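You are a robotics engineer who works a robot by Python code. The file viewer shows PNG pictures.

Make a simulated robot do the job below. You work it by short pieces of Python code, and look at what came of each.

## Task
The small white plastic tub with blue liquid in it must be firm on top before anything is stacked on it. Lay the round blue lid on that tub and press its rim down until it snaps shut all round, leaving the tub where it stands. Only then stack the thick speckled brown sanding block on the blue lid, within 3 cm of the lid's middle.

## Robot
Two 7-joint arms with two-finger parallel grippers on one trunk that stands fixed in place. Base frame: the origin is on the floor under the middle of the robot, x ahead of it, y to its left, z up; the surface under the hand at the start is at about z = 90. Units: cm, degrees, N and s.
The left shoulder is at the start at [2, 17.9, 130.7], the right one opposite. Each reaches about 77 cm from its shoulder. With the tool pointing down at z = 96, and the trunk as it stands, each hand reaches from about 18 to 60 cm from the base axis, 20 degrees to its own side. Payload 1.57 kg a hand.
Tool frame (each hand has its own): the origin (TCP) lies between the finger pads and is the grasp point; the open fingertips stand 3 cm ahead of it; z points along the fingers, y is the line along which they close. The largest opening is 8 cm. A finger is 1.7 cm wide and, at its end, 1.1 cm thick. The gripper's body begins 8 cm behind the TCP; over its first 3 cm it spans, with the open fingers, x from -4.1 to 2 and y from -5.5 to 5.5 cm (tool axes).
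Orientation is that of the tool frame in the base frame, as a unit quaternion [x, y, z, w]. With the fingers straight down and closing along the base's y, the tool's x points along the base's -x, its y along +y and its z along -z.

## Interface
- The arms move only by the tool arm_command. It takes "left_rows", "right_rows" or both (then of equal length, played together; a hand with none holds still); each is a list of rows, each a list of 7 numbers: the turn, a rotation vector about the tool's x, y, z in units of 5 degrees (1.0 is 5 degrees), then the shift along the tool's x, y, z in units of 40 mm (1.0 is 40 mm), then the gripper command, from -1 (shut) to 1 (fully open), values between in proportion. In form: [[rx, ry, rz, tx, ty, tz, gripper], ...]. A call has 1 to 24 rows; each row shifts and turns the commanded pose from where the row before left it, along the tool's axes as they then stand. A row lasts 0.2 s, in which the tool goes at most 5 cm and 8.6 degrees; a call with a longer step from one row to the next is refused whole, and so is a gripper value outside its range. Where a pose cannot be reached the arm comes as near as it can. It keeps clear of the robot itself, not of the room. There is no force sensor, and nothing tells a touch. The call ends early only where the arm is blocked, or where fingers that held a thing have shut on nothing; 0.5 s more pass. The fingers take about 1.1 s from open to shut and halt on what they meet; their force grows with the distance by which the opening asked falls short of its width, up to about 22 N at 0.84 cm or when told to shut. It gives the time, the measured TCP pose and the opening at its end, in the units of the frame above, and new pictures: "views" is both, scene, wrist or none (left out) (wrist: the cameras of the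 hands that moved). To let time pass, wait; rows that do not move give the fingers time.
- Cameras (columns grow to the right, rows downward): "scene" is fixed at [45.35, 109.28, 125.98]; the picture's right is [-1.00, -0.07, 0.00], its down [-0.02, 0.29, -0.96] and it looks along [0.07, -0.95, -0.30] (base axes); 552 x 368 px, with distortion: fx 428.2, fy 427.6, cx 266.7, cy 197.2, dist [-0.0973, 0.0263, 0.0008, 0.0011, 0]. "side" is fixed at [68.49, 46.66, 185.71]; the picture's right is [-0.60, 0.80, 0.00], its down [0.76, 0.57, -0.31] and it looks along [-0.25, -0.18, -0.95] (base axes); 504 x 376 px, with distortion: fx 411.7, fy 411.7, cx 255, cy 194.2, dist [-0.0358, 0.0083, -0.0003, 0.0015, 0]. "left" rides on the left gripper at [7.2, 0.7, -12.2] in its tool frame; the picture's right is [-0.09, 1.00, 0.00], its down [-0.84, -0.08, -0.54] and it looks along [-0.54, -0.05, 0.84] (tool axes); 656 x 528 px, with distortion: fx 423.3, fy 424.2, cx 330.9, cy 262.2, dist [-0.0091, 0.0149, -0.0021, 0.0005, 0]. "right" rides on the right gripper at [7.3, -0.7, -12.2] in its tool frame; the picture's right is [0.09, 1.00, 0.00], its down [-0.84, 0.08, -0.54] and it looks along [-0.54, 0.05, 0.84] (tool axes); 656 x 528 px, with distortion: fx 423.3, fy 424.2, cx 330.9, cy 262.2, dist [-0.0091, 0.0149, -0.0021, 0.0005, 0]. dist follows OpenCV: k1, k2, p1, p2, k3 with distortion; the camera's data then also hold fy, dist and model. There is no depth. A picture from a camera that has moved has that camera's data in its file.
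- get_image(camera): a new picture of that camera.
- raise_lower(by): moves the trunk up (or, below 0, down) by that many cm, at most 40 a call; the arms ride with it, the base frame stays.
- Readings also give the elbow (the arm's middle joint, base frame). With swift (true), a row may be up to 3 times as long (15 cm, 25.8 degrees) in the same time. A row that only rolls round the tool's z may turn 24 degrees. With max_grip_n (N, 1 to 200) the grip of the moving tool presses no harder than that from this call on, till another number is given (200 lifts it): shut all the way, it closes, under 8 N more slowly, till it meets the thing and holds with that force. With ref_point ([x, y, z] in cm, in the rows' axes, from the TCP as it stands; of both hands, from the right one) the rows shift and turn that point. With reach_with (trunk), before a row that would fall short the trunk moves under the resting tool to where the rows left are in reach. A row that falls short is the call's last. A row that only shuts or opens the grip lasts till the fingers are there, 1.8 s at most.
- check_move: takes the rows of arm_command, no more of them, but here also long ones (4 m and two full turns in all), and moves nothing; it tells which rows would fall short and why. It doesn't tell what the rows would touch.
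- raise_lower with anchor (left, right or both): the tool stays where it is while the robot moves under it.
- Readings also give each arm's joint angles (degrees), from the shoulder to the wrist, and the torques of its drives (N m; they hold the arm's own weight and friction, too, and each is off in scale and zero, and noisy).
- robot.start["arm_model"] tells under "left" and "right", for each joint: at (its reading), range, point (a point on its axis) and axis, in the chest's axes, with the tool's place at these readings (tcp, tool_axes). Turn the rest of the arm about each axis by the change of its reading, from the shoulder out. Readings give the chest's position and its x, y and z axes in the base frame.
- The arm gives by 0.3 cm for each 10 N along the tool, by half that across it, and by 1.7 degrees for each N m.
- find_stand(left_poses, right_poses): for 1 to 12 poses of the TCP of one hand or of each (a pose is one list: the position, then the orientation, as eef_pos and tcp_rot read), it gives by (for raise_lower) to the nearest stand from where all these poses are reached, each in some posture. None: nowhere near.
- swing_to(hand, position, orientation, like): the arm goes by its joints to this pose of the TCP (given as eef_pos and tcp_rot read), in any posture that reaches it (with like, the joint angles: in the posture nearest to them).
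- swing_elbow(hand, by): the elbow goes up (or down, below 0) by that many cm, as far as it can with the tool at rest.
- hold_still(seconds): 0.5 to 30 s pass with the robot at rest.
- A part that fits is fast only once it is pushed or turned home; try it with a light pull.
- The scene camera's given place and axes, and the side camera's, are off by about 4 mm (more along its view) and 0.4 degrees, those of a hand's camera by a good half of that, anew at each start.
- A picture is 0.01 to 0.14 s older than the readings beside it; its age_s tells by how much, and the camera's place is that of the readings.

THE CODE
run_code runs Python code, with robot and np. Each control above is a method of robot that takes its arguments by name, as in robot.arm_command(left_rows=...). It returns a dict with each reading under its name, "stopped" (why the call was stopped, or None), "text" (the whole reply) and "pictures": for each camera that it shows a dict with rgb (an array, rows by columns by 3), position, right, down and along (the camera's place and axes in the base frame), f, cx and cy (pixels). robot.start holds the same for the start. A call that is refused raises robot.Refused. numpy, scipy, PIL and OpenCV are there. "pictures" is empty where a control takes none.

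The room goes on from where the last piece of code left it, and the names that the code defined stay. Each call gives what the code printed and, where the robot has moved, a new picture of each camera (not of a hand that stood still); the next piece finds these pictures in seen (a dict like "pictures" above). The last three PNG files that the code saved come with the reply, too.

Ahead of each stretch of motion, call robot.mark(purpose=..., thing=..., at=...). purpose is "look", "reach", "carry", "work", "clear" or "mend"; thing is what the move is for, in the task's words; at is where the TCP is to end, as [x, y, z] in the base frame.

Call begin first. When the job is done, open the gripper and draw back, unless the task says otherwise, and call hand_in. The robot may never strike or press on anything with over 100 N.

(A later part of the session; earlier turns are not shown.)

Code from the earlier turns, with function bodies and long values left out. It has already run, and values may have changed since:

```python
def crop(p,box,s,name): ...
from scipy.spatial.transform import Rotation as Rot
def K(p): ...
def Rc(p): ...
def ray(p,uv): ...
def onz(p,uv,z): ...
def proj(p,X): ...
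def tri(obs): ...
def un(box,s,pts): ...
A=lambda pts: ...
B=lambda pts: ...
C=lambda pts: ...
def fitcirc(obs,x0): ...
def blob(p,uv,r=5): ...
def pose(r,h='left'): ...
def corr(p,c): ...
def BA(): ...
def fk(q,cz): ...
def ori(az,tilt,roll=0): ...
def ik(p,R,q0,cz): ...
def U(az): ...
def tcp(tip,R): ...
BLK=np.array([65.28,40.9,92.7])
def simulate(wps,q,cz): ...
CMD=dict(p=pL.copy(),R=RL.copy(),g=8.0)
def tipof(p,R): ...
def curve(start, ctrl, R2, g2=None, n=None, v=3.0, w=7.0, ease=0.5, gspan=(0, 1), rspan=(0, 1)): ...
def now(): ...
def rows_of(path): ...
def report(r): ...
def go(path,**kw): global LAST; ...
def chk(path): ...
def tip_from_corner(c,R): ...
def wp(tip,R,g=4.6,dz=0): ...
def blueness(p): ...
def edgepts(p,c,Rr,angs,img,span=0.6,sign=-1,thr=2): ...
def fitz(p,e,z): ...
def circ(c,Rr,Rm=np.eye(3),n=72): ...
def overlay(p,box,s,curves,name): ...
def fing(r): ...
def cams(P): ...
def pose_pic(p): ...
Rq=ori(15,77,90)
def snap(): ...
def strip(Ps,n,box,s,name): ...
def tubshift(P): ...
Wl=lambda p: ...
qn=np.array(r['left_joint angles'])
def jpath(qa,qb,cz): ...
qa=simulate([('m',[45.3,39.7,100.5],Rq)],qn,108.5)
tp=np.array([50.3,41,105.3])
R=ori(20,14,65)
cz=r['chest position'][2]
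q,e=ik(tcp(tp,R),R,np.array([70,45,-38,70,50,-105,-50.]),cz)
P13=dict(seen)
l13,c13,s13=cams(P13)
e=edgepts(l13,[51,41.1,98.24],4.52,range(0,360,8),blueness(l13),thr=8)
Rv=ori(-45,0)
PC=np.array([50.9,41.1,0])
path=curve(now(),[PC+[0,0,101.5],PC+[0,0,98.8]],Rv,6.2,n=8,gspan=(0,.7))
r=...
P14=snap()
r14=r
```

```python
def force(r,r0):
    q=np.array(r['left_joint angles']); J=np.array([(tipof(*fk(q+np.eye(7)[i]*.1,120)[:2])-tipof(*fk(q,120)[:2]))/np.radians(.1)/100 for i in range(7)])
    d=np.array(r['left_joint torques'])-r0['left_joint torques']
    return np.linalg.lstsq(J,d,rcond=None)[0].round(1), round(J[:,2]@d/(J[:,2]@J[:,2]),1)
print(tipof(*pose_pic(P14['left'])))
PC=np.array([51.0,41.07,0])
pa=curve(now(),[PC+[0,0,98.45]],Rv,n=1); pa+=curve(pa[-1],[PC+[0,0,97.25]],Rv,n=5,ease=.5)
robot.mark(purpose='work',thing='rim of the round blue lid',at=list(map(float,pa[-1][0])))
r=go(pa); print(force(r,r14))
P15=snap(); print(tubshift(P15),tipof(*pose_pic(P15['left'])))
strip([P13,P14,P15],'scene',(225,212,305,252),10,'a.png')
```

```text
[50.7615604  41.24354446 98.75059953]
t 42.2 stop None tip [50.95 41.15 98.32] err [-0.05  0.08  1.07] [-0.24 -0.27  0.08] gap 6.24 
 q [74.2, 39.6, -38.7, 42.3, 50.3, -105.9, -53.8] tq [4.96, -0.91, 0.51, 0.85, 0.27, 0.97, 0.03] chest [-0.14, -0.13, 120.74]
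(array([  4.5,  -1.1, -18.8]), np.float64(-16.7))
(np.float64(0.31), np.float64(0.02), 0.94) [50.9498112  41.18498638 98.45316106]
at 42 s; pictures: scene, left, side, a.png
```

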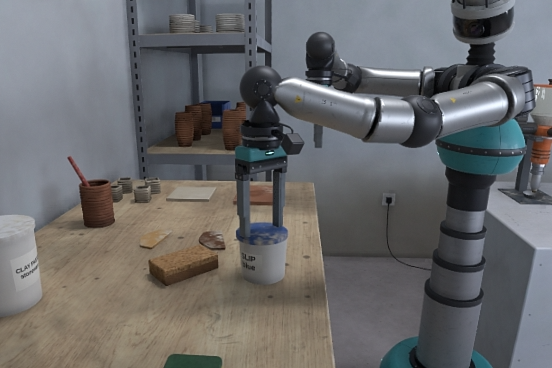

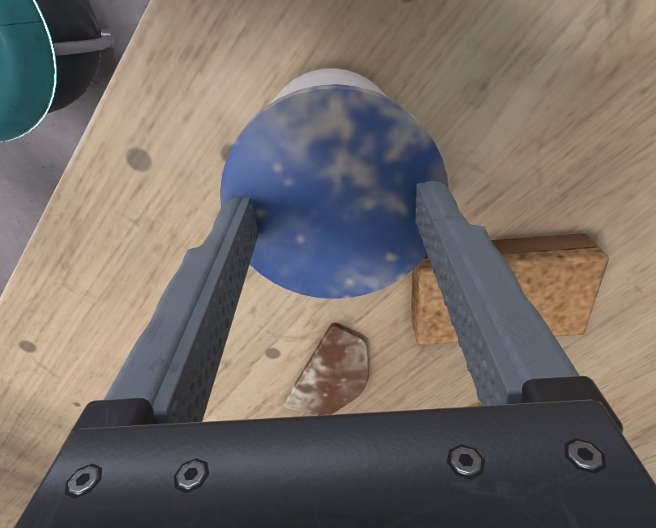

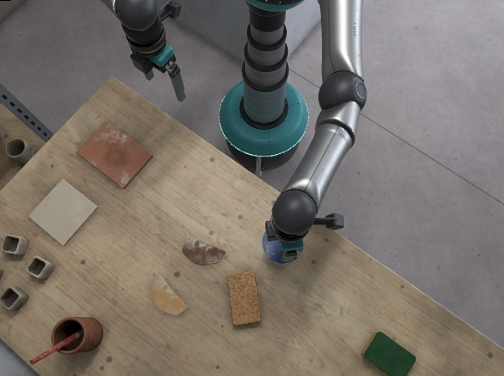

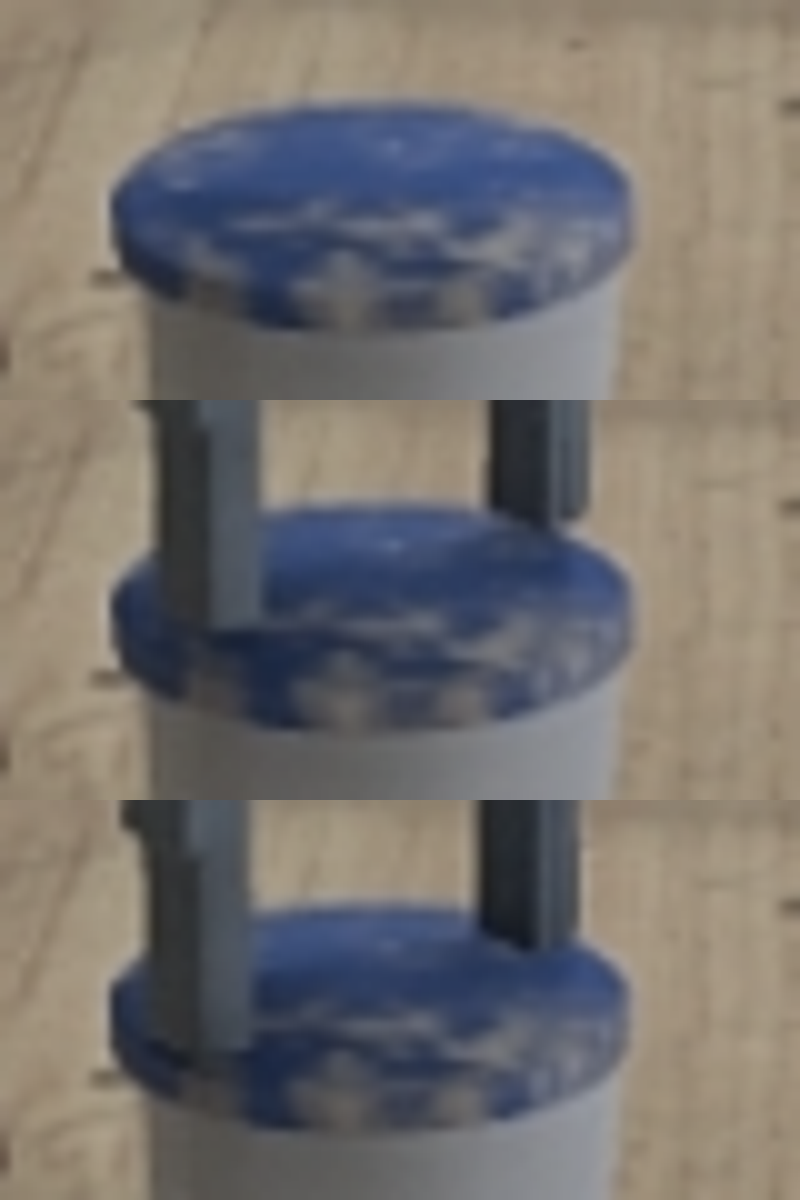

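```python
pa=curve(now(),[PC+[0,0,96.45]],Rv,n=4,ease=.5)
robot.mark(purpose='work',thing='rim of the round blue lid',at=list(map(float,pa[-1][0])))
r=go(pa); print(force(r,r14))
P16=snap(); print(tubshift(P16),tipof(*pose_pic(P16['left'])))
strip([P14,P15,P16],'scene',(225,212,305,252),10,'a.png')
```

```text
t 43.3 stop None tip [50.94 41.14 98.32] err [-0.06  0.07  1.87] [-0.11 -0.57 -0.03] gap 6.24 
 q [74.0, 39.7, -38.5, 42.5, 50.3, -105.7, -53.8] tq [-2.7, -3.41, -2.11, -2.09, 0.73, 0.29, 0.01] chest [-0.32, -0.09, 120.93]
(array([  2.5,  -4.4, -34.1]), np.float64(-32.9))
(np.float64(0.31), np.float64(0.0), 0.95) [50.80002425 41.19078995 98.45037197]
at 43 s; pictures: scene, side, a.png
```

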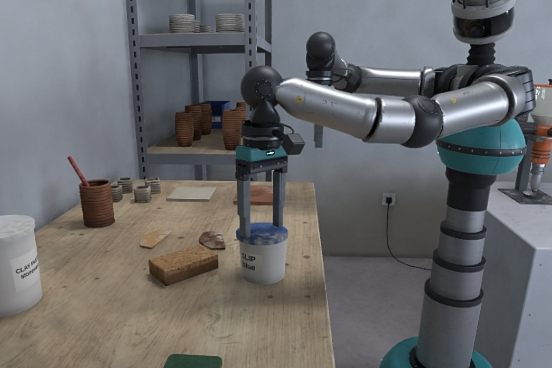

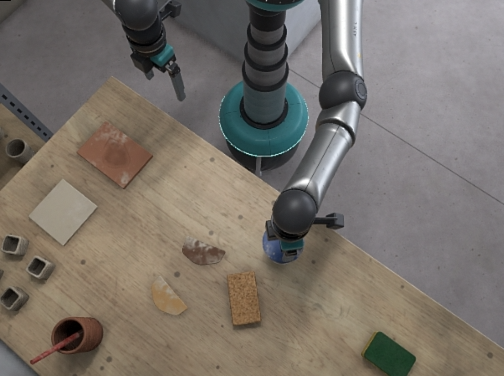

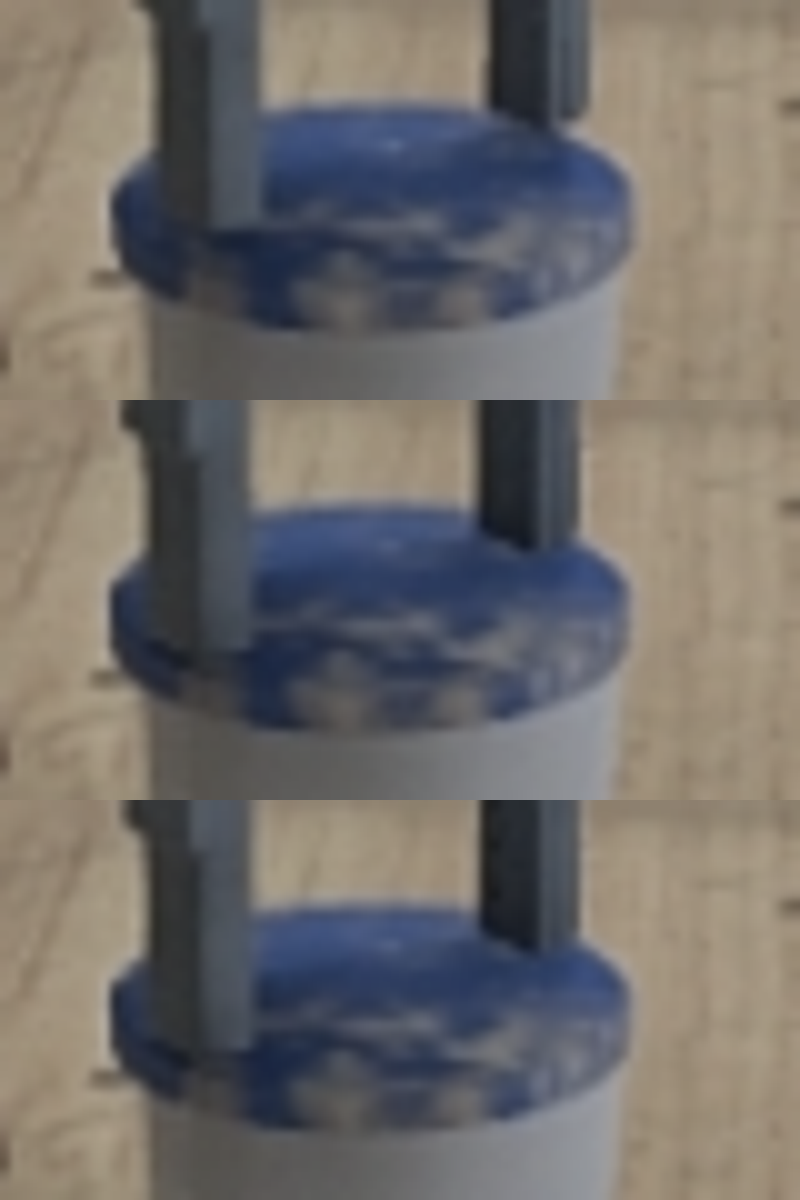

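```python
pa=curve(now(),[PC+[0.08,0.03,95.7]],Rv,n=4,ease=.5)
robot.mark(purpose='work',thing='rim of the round blue lid',at=list(map(float,pa[-1][0])))
r=go(pa); print(force(r,r14))
P17=snap(); print(tubshift(P17),tipof(*pose_pic(P17['left'])))
strip([P14,P16,P17],'scene',(225,212,305,252),10,'a.png')
```

```text
t 44.2 stop None tip [50.94 41.14 98.31] err [-0.14  0.04  2.61] [-0.16 -0.68 -0.03] gap 6.24 
 q [74.2, 39.4, -38.5, 41.7, 50.2, -105.4, -54.2] tq [-6.11, -4.66, -3.23, -3.25, 0.73, 1.06, -0.01] chest [-0.25, -0.12, 120.81]
(array([  5.8,  -4.2, -42.7]), np.float64(-40.0))
(np.float64(0.31), np.float64(0.0), 0.95) [50.802351   41.18088659 98.44483139]
at 44 s; pictures: scene, side, a.png
```

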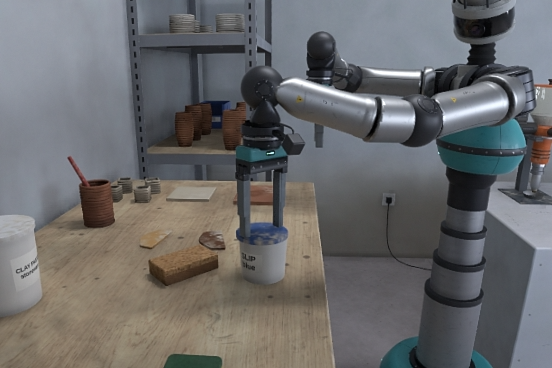

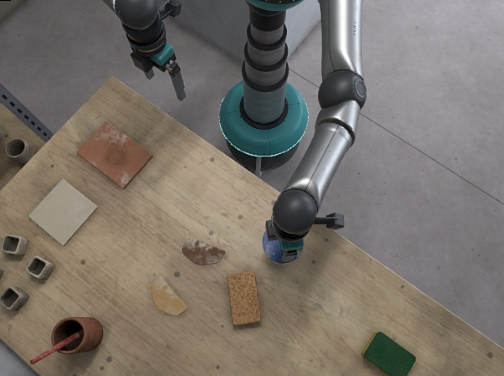

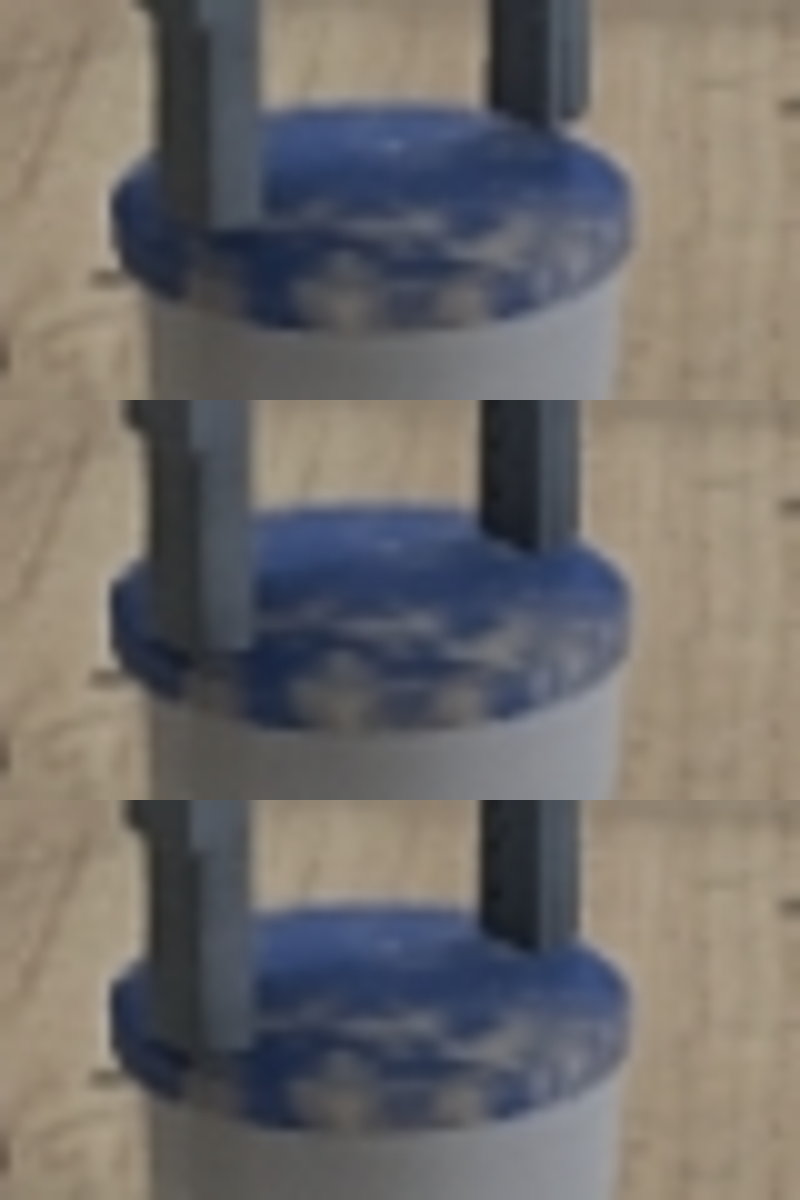

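```python
Rv2=ori(15,0); PC=np.array([50.97,41.07,0])
pa=curve(now(),[PC+[0,0,98.75]],Rv,n=3); pa+=curve(pa[-1],[PC+[0,0,99.3],PC+[0,0,98.9]],Rv2,n=4,ease=.5)
robot.mark(purpose='work',thing='rim of the round blue lid',at=list(map(float,pa[-1][0])))
print(np.round(rows_of(pa),2))
pa=curve(now(),[PC+[0,0,98.9]],Rv,n=3); pa+=curve(pa[-1],[PC+[0,0,98.9]],Rv2,n=4,ease=.7)
r=go(pa); r18=r
P18=snap(); print(tubshift(P18),tipof(*pose_pic(P18['left'])))
strip([P14,P17,P18],'scene',(225,212,305,252),10,'a.png')
```

```text
[[ 0.   -0.    0.    0.   -0.01 -0.23  0.55]
 [ 0.    0.    0.    0.01 -0.01 -0.31  0.55]
 [-0.    0.    0.    0.   -0.01 -0.23  0.55]
 [-0.   -0.   -2.44  0.    0.   -0.05  0.55]
 [-0.   -0.   -3.56 -0.   -0.   -0.03  0.55]
 [-0.   -0.   -3.56  0.    0.    0.01  0.55]
 [ 0.   -0.   -2.44  0.   -0.    0.03  0.55]]
t 46.2 stop None tip [51.04 41.07 98.88] err [ 0.07 -0.   -0.02] [ 0.14 -0.21 -0.05] gap 6.22 
 q [72.5, 37.6, -30.1, 43.6, 42.6, -109.2, 4.8] tq [12.92, 1.53, 2.27, 3.94, -0.01, -0.18, 0.03] chest [0.02, -0.03, 120.86]
(np.float64(0.26), np.float64(0.0), 0.94) [50.96204658 41.12116541 99.0334914 ]
at 46 s; pictures: scene, left, side, a.png
```

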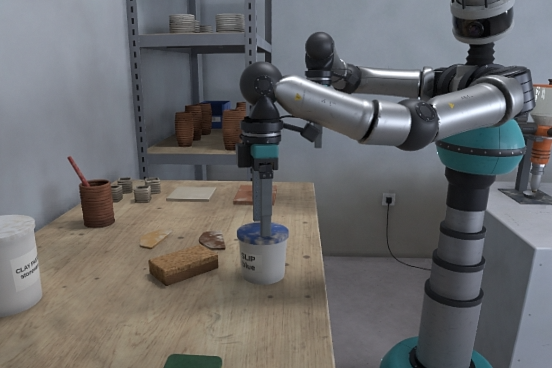

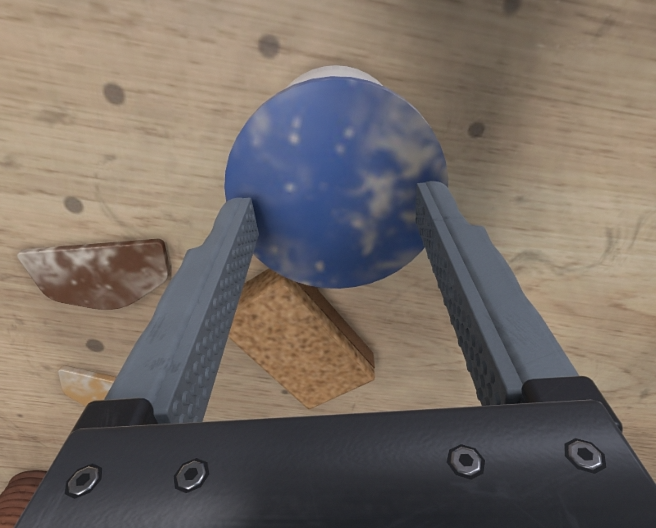

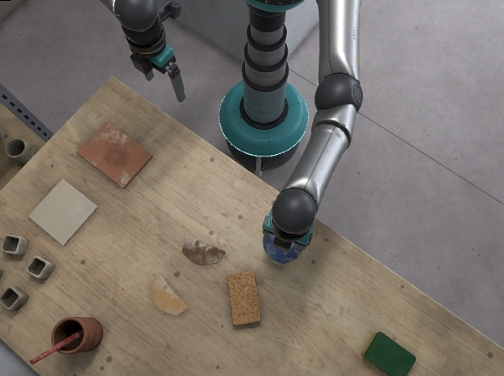

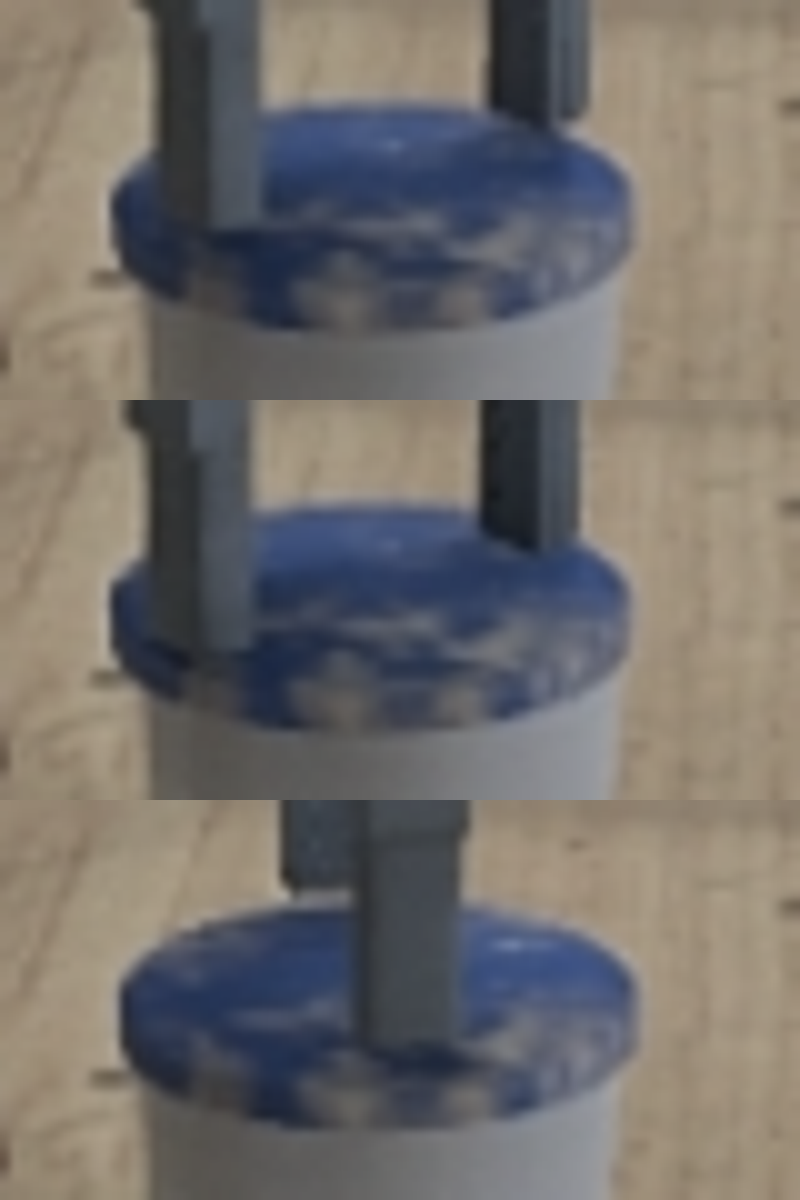

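```python
PC=np.array([50.9,41.07,0]); Rv3=ori(75,0)
pa=curve(now(),[PC+[0,0,98.35]],Rv2,n=1); pa+=curve(pa[-1],[PC+[0,0,96.0]],Rv2,n=5,ease=.5)
robot.mark(purpose='work',thing='rim of the round blue lid',at=list(map(float,pa[-1][0])))
r=go(pa); print(force(r,r18)); P19=snap()
if not r['stopped']:
    pa=curve(now(),[PC+[0,0,98.9]],Rv2,n=3); pa+=curve(pa[-1],[PC+[0,0,98.9]],Rv3,n=4,ease=.7)
    pa+=curve(pa[-1],[PC+[0,0,98.45]],Rv3,n=1); pa+=curve(pa[-1],[PC+[0,0,96.0]],Rv3,n=5,ease=.5)
    if 'would fall short' not in chk(pa)['text']:
        r=go(pa); print(force(r,r18))
P20=snap(); print(tubshift(P19),tubshift(P20))
strip([P18,P19,P20],'scene',(225,212,305,252),10,'a.png')
```

```text
t 47.6 stop None tip [50.81 41.01 98.25] err [-0.09 -0.06  2.25] [ 0.26 -1.12 -0.3 ] gap 6.22 
 q [71.2, 37.7, -29.6, 44.1, 42.4, -107.8, 4.6] tq [-6.09, -3.73, -2.21, -4.04, 0.66, 1.04, 0.03] chest [-0.37, -0.26, 120.9]
(array([  5.8,  -1.4, -41.8]), np.float64(-39.2))
every row is in reach
t 50.4 stop None tip [50.72 41.07 98.24] err [-0.18  0.    2.24] [ 0.28 -0.36 -0.11] gap 6.22 
 q [70.8, 35.6, -24.2, 42.7, 36.5, -109.3, 62.5] tq [-4.01, -3.5, -1.88, -3.88, 0.83, 1.21, 0.02] chest [-0.19, -0.16, 120.8]
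(array([  5.8,  -1.4, -38.1]), np.float64(-35.6))
(np.float64(0.28), np.float64(0.0), 0.93) (np.float64(0.31), np.float64(0.0), 0.95)
at 50 s; pictures: scene, left, side, a.png
```

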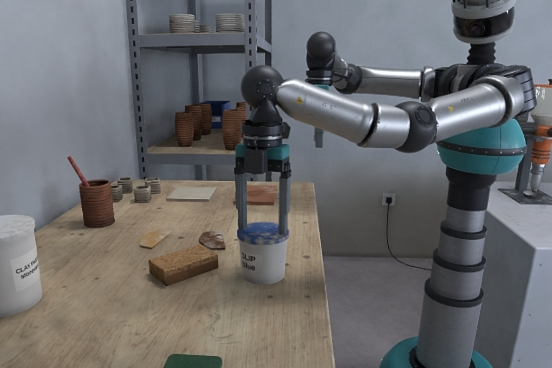

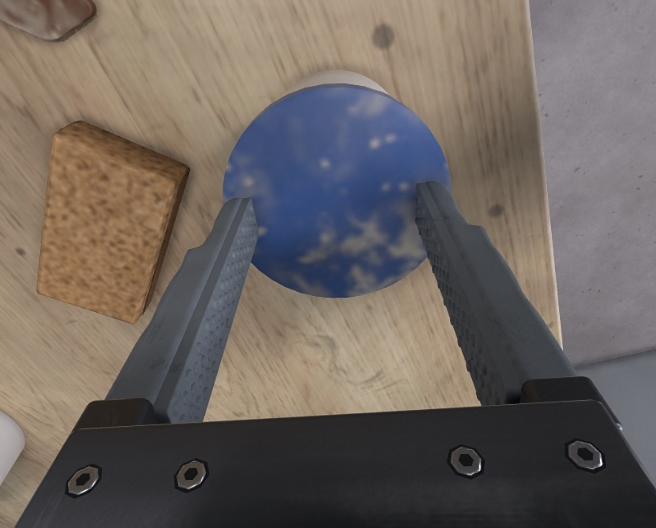

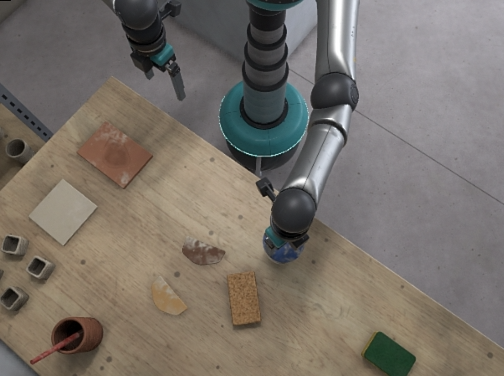

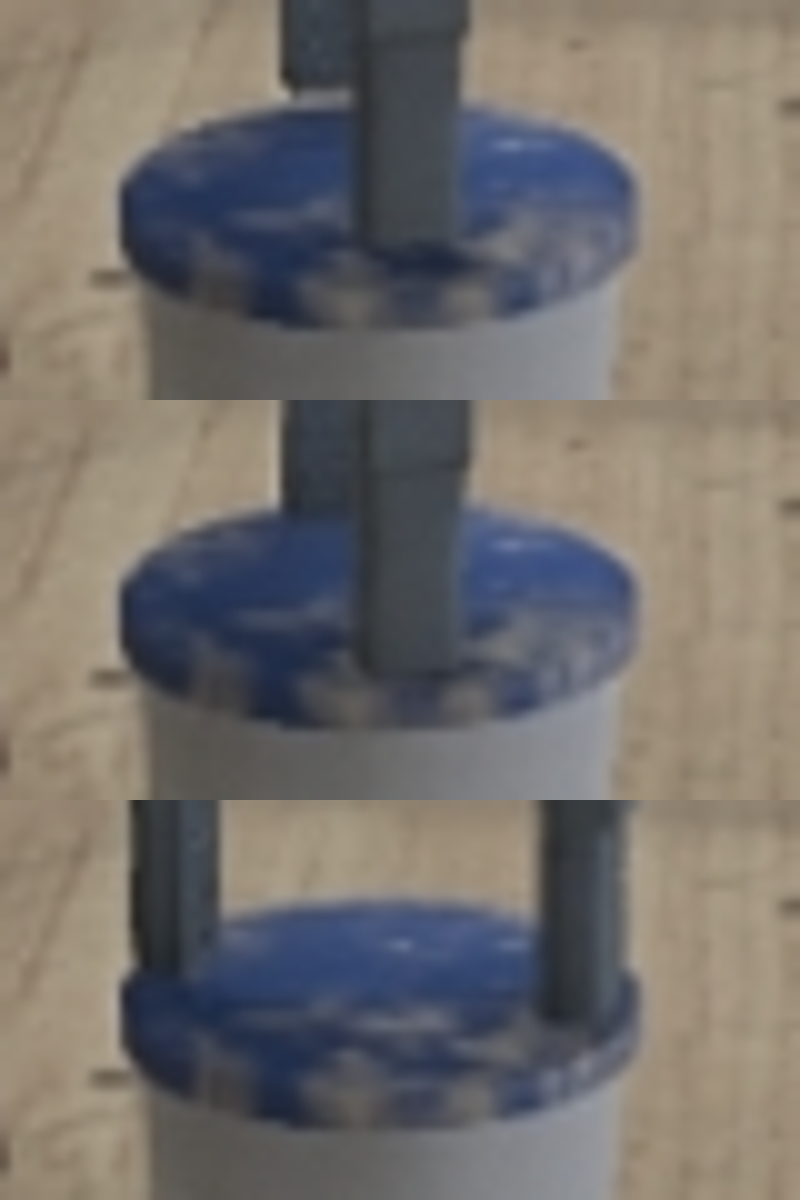

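```python
u=U(-15); Rt=ori(-15,12,-90); LC=np.array([50.84,41.07,0])
ta=LC-(5.05-3.42)*u+[0,0,98.6]; tb=LC-(4.2-3.42)*u+[0,0,98.6]
pa=curve(now(),[PC+[0,0,99.0]],Rv3,n=3)
pa+=curve(pa[-1],[PC-0.8*u+[0,0,99.9],ta-0.2*u+[0,0,1.3],ta],Rt,7.0,n=6,gspan=(0,.5),rspan=(0,.8))
pa+=curve(pa[-1],[tb],Rt,n=4)
for p,R,g in pa:
    x=tipof(p,R)+R[:,1]*g/2; print(round(float((x-LC)@u),2),round(x[2],2),end=' | ')
robot.mark(purpose='work',thing='round blue lid',at=list(map(float,pa[-1][0])))
if 'would fall short' not in chk(pa)['text']: r=go(pa)
P21=snap(); print(tubshift(P20),tubshift(P21))
strip([P20,P21],'scene',(225,212,305,292),9,'a.png')
```

```text
-3.04 96.89 | -3.04 98.11 | -3.04 99.0 | -3.39 99.17 | -3.92 99.29 | -4.49 99.23 | -4.86 98.95 | -5.03 98.53 | -5.05 97.87 | -4.88 97.87 | -4.63 97.87 | -4.38 97.87 | -4.2 97.87 | every row is in reach
t 53.3 stop None tip [49.93 41.42 98.58] err [-0.16  0.14 -0.02] [-0.19  0.07 -0.22] gap 6.96 
 q [55.4, 44.5, -14.6, 66.7, 47.5, -107.5, 69.5] tq [12.14, 3.88, 2.77, 3.74, 0.08, 0.38, 0.04] chest [0.05, -0.06, 120.78]
(np.float64(0.31), np.float64(0.0), 0.95) (np.float64(0.1), np.float64(-0.05), 0.93)
at 53 s; pictures: scene, left, side, a.png
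```

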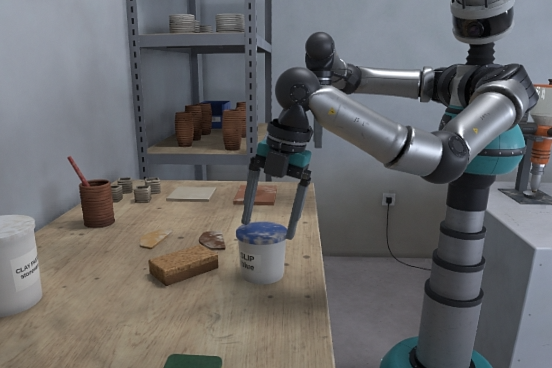

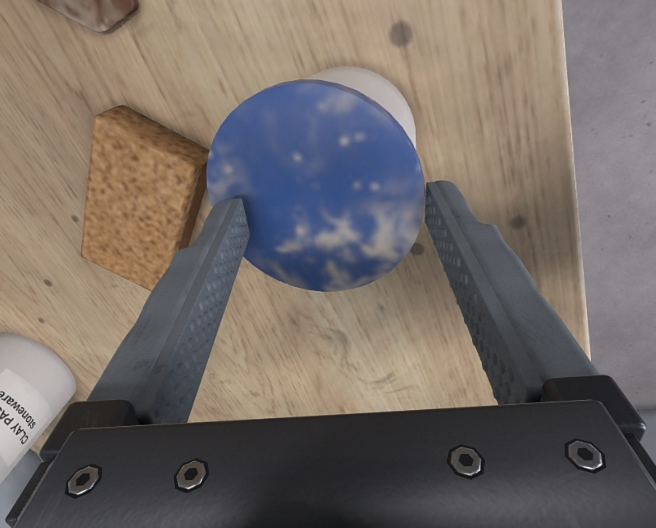

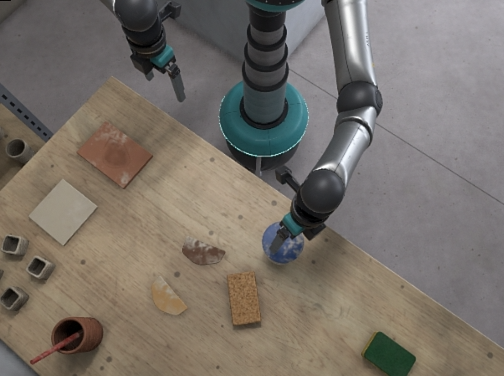

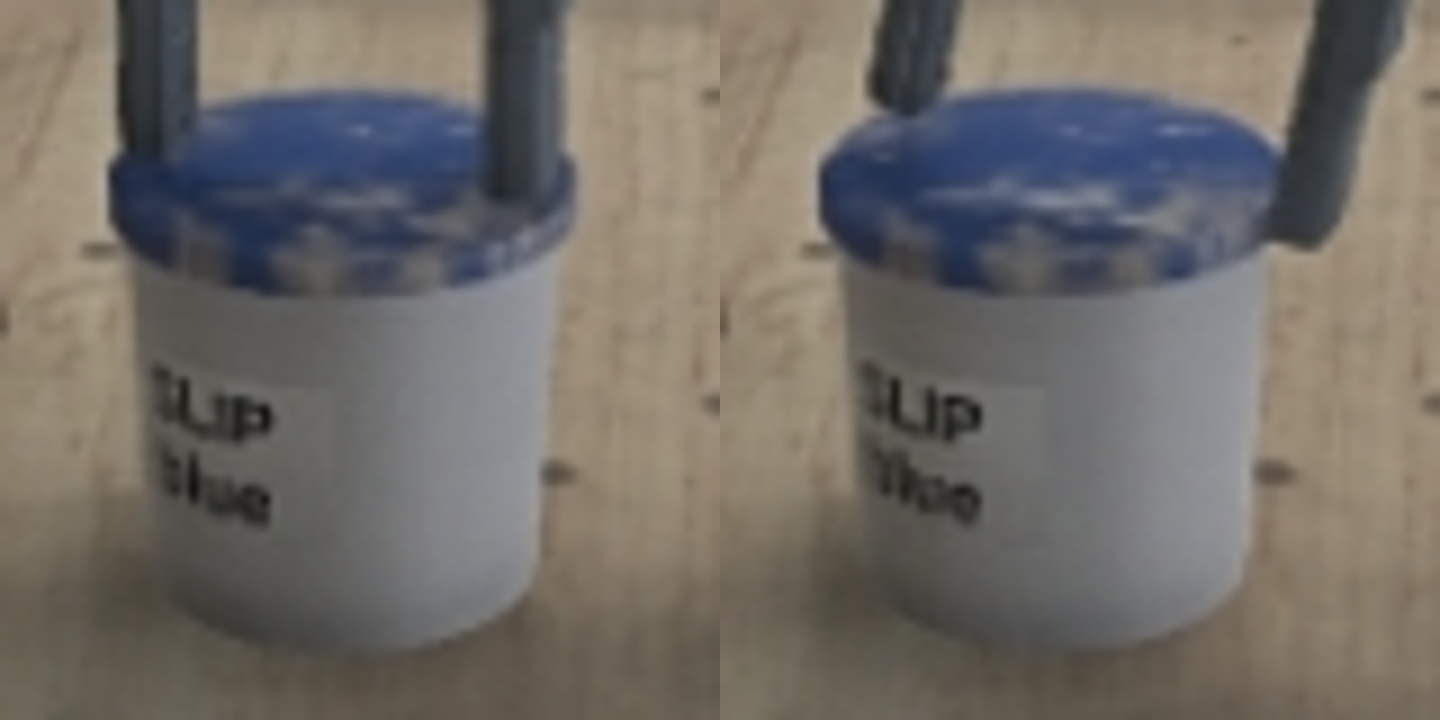

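```python
l21,c21,s21=cams(P21); l18=cams(P18)[0]; l14=cams(P14)[0]; l20=cams(P20)[0]
e=edgepts(l21,[51.05,41.0,98.28],4.52,range(0,360,8),blueness(l21),thr=8); print(len(e),fitz(l21,e,98.28))
BC=np.array([[67.05,46.85,92.75],[71.25,42.6,92.75],[63.55,35.0,92.75],[59.35,39.25,92.75]])
bx=np.vstack([np.linspace(BC[i],BC[(i+1)%4],20) for i in range(4)])
overlay(l20,(20,100,220,340),4,[(bx,(0,255,0))],'a.png'); overlay(l14,(400,215,620,355),4,[(bx,(0,255,0))],'b.png')
TUB=np.array([51.05,41.0,97.5]); BLK=BC.mean(0); print(BLK)
def handpts(g):
    G=lambda xs,ys,zs:np.array(np.meshgrid(xs,ys,zs)).reshape(3,-1).T
    return np.vstack([G([-1,1],[g/2,g/2+1.5,-g/2,-g/2-1.5],np.linspace(-10,3,14)),G([-4.1,0,2],np.linspace(-4.6,4.6,7),np.linspace(-16,-8,6)),G([-4.3,0,4.3],[-4.3,0,4.3],[-18,-21,-24]),G([6,8,10],[-2.3,.7,3.7],[-11,-13,-15.5])])
def clearance(path):
    out=[]
    for p,R,g in path:
        X=p+handpts(g)@R.T; dr=np.hypot(*(X-TUB)[:,:2].T)-4.55; dz=X[:,2]-98.3
        out.append(round(float(np.where((dr<0)&(dz<0),np.maximum(dr,dz),np.hypot(np.maximum(dr,0),np.maximum(dz,0))).min()),1))
    return out,round(X[:,2].min(),2)
Rb=ori(44.7,43); gt=BLK+0.5*U(44.7); gt[2]=91.15
t0=tipof(CMD['p'],CMD['R'])
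pa=curve(now(),[t0+[-1.5,0.3,7],gt+[-3,0,14],gt+[0,0,3.5]-1.0*U(45)],Rb,7.6,rspan=(0.05,0.85),v=2.6)
pb=curve(pa[-1],[gt],Rb,n=4)
print(len(pa),clearance(pa),clearance(pb)); ck=chk(pa+pb)
```

```text
39 (array([51.  , 41.07,  4.55]), np.float64(0.054))
[65.3   40.925 92.75 ]
12 ([0.8, 1.9, 2.7, 3.4, 3.8, 3.6, 2.9, 2.6, 2.9, 2.7, 2.3, 1.9], np.float64(93.97)) ([1.6, 1.3, 1.0, 0.8], np.float64(90.47))
every row is in reach
at 53 s; pictures: scene, side, a.png, b.png
```

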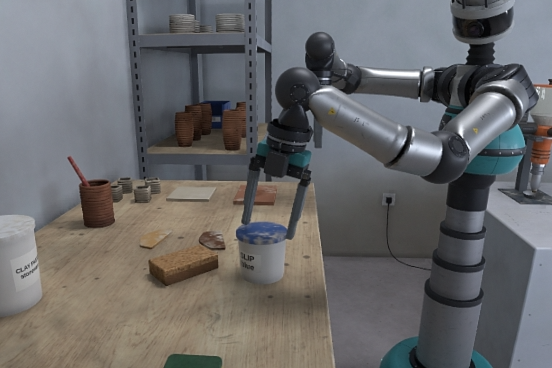

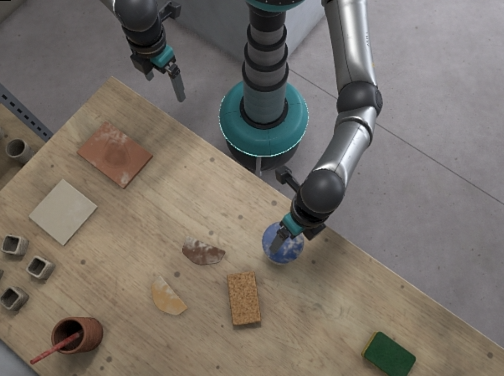

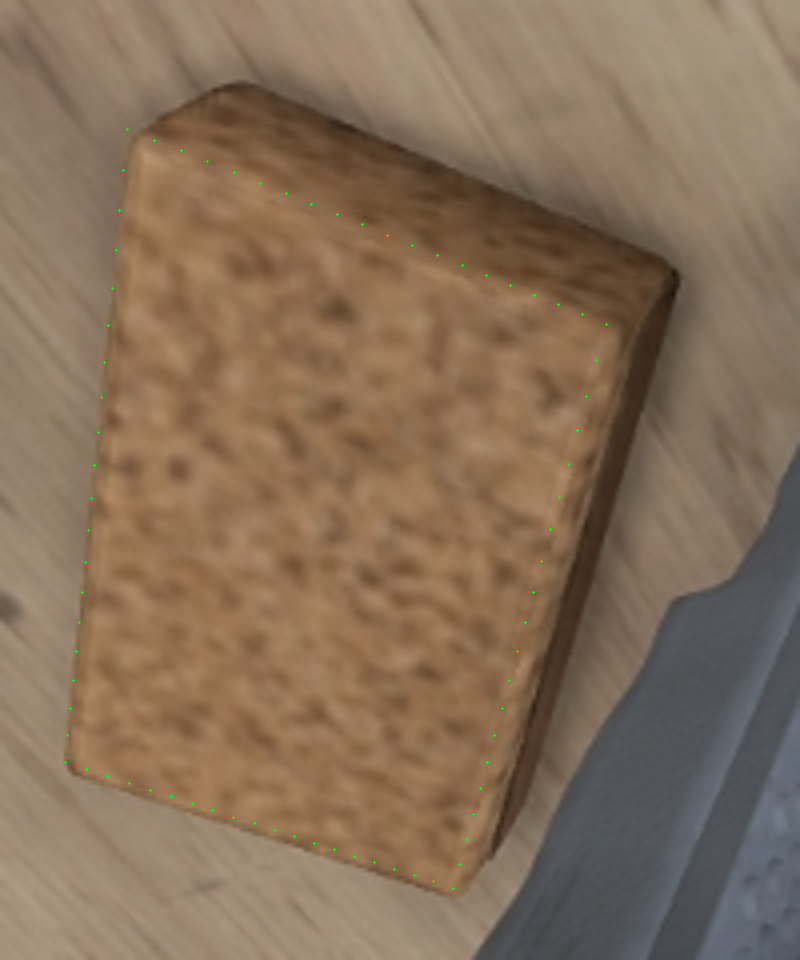

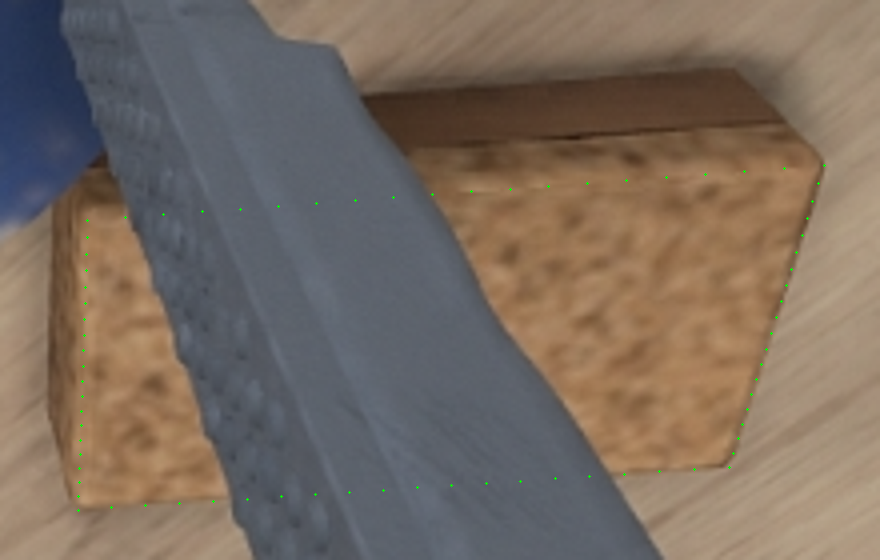

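```python
pa=curve(now(),[t0+[-1.5,0.3,8],gt+[-3,-0.5,15],gt+[0,0,3.3]-0.6*U(45)],Rb,7.6,rspan=(0.05,0.85),v=2.6)
print(clearance(pa))
robot.mark(purpose='reach',thing='thick speckled brown sanding block',at=list(map(float,tcp(gt,Rb))))
if 'would fall short' not in chk(pa+curve(pa[-1],[gt],Rb,n=4))['text']: r=go(pa)
P22=snap(); l22,c22,s22=cams(P22); print(tubshift(P22))
overlay(l22,(150,20,520,260),3,[(bx,(0,255,0))],'a.png'); crop(P22['side'],(190,190,320,340),7,'b.png')
```

```text
([0.8, 2.0, 3.0, 3.9, 4.5, 4.5, 3.9, 3.0, 3.2, 3.1, 2.8, 2.4, 2.0], np.float64(93.77))
every row is in reach
t 56.3 stop None tip [65.21 40.93 94.41] err [-0.03  0.08 -0.04] [-0.17 -0.17 -0.21] gap 7.54 
 q [62.7, 28.7, -41.2, 48.2, 15.1, -70.0, 55.0] tq [13.98, 2.57, 2.86, 3.85, -0.54, 0.52, 0.07] chest [0.06, -0.06, 120.78]
(np.float64(0.03), np.float64(-0.09), 0.95)
at 56 s; pictures: scene, left, side, a.png, b.png
```

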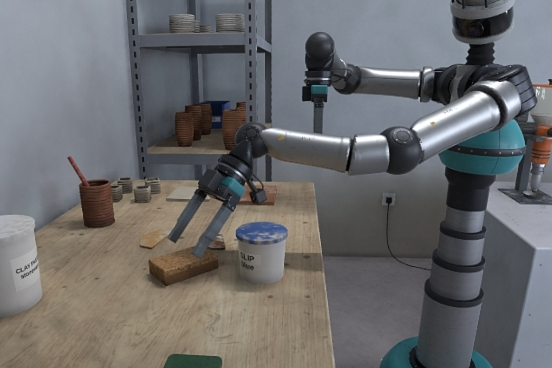

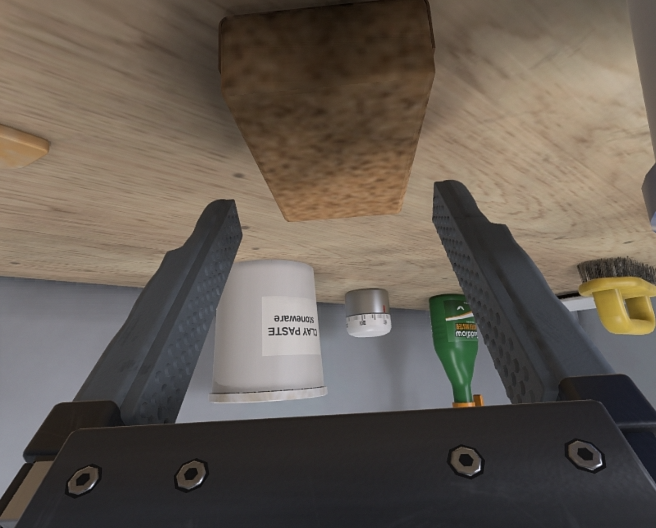

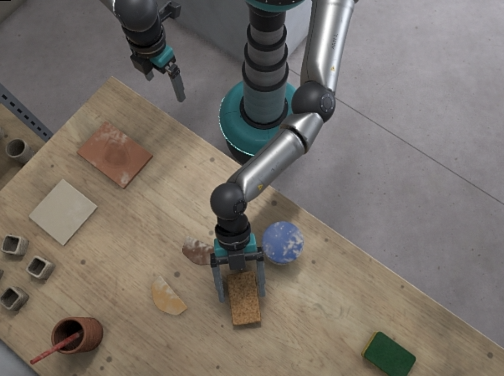

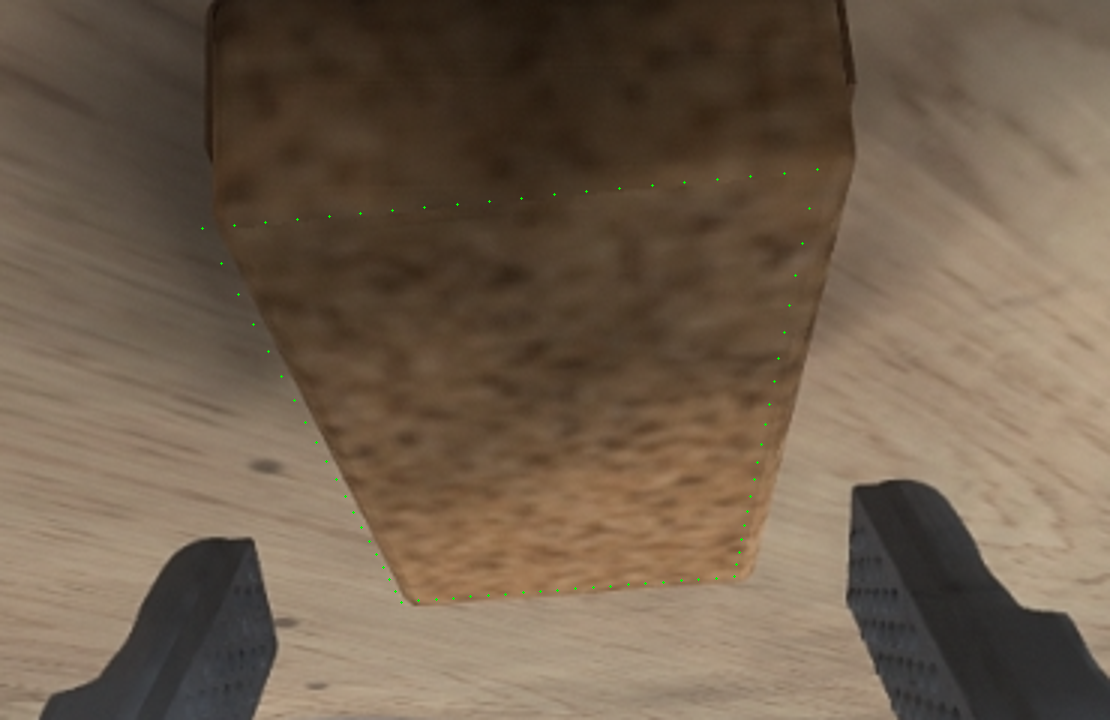

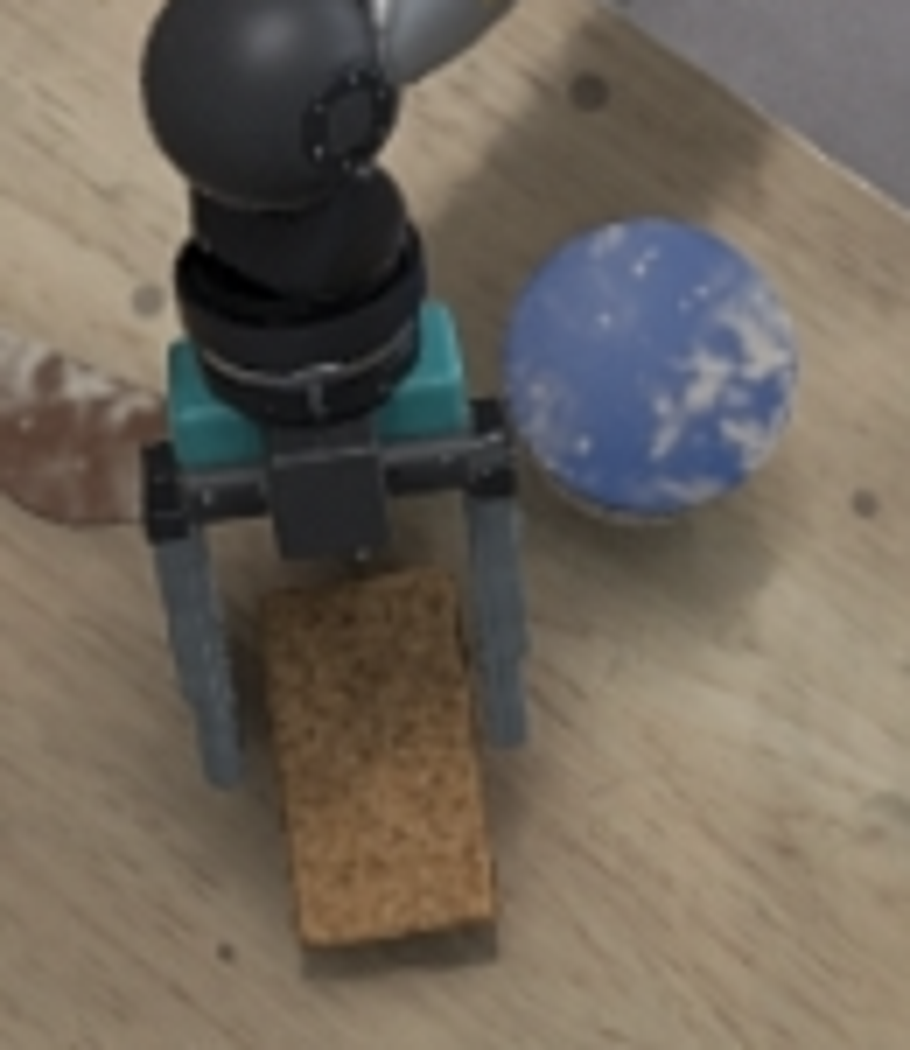

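```python
gt=BLK+0.75*U(44.7)+0.06*U(135); gt[2]=91.25
pb=curve(now(),[gt+[0,0,1.8],gt],Rb,7.3,n=4,ease=.7,gspan=(0,.1)); print(clearance(pb))
pb.append((pb[-1][0],pb[-1][1],0.0))
robot.mark(purpose='reach',thing='thick speckled brown sanding block',at=list(map(float,pb[-1][0])))
r=go(pb,max_grip_n=15); r23=r
P23=snap(); print(tubshift(P23))
```

```text
([2.0, 1.7, 1.2, 1.0], np.float64(90.57))
t 58.4 stop None tip [65.73 41.56 91.2 ] err [-0.06  0.07 -0.05] [-0.27 -0.21 -0.25] gap 6.11 
 q [62.9, 25.6, -41.4, 38.1, 13.9, -62.0, 54.6] tq [14.27, 2.3, 2.22, 4.04, -0.59, 0.45, 0.08] chest [0.06, -0.06, 120.78]
(np.float64(0.03), np.float64(-0.09), 0.95)
at 58 s; pictures: scene, left, side
```

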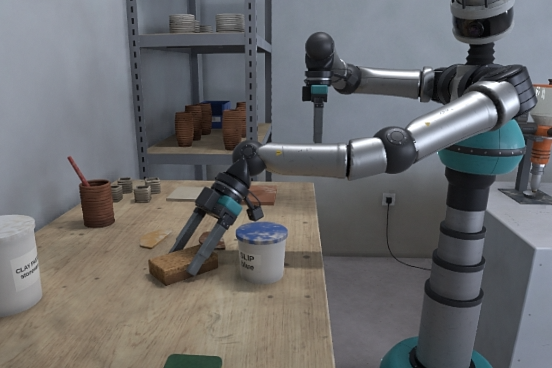

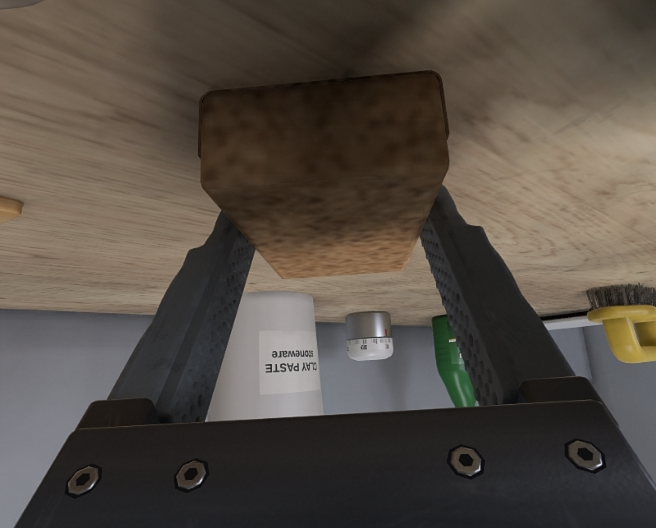

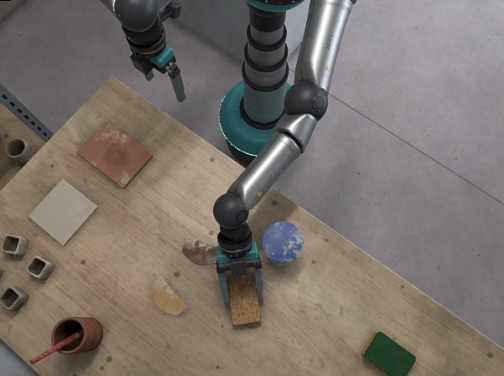

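```python
l23,c23,s23=cams(P23)
e=edgepts(s23,[51.1,41.0,98.28],4.52,range(0,360,8),blueness(s23),thr=6); f=fitz(s23,e,98.28); print(f)
LC=np.array([51.1,41.0,0]); TUB=LC+[0,0,97.5]
t0=tipof(CMD['p'],CMD['R']); tf=LC+0.75*U(44.7)+[0,0,99.52]
pa=curve(now(),[t0+[0,0,12.5],t0+[-3,0,12.5],tf+[0.5,0,5],tf+[0,0,0.9]],Rb,v=2.2,ease=.8)
pp,RR=pose(r23); Bt=(np.vstack([bx-[0,0,2.75]])-pp)@RR
for p,R,g in pa:
    X=p+Bt@R.T; print(round(float(np.hypot(*(X-TUB)[:,:2].T).min()-4.55),1),round(X[:,2].min()-98.3,1),end=' | ')
print(clearance([(p,R,6.2) for p,R,g in pa]))
robot.mark(purpose='carry',thing='thick speckled brown sanding block',at=list(map(float,tcp(tf,Rb))))
if 'would fall short' not in chk(pa+[wp(tf,Rb,0)])['text']: r=go(pa)
P24=snap(); print(tubshift(P24)); crop(P24['scene'],(205,180,325,295),8,'a.png'); crop(P24['side'],(240,195,330,285),10,'b.png')
```

```text
(array([51.19, 40.94,  4.5 ]), np.float64(0.052))
4.0 -7.8 | 4.0 -6.9 | 3.9 -5.6 | 3.8 -4.1 | 3.5 -2.4 | 3.0 -0.5 | 2.1 1.3 | 0.6 2.6 | -1.1 3.4 | -2.6 3.7 | -3.9 3.7 | -3.9 3.4 | -2.8 2.9 | -2.1 2.1 | -1.8 1.4 | -1.7 0.9 | ([1.1, 1.5, 2.5, 3.2, 4.0, 4.7, 5.0, 4.8, 4.4, 4.3, 4.2, 3.9, 3.4, 2.7, 1.9, 1.4], np.float64(99.74))
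every row is in reach
t 61.9 stop None tip [ 51.67  41.69 100.59] err [0.04 0.16 0.17] [-0.13 -0.26 -0.22] gap 6.11 
 q [45.3, 55.0, -33.5, 101.3, 27.3, -94.6, 65.4] tq [10.21, 4.97, 5.04, 1.95, -0.8, 0.43, 0.05] chest [0.05, -0.05, 120.69]
(np.float64(0.03), np.float64(-0.09), 0.95)
at 62 s; pictures: scene, left, side, a.png, b.png
```

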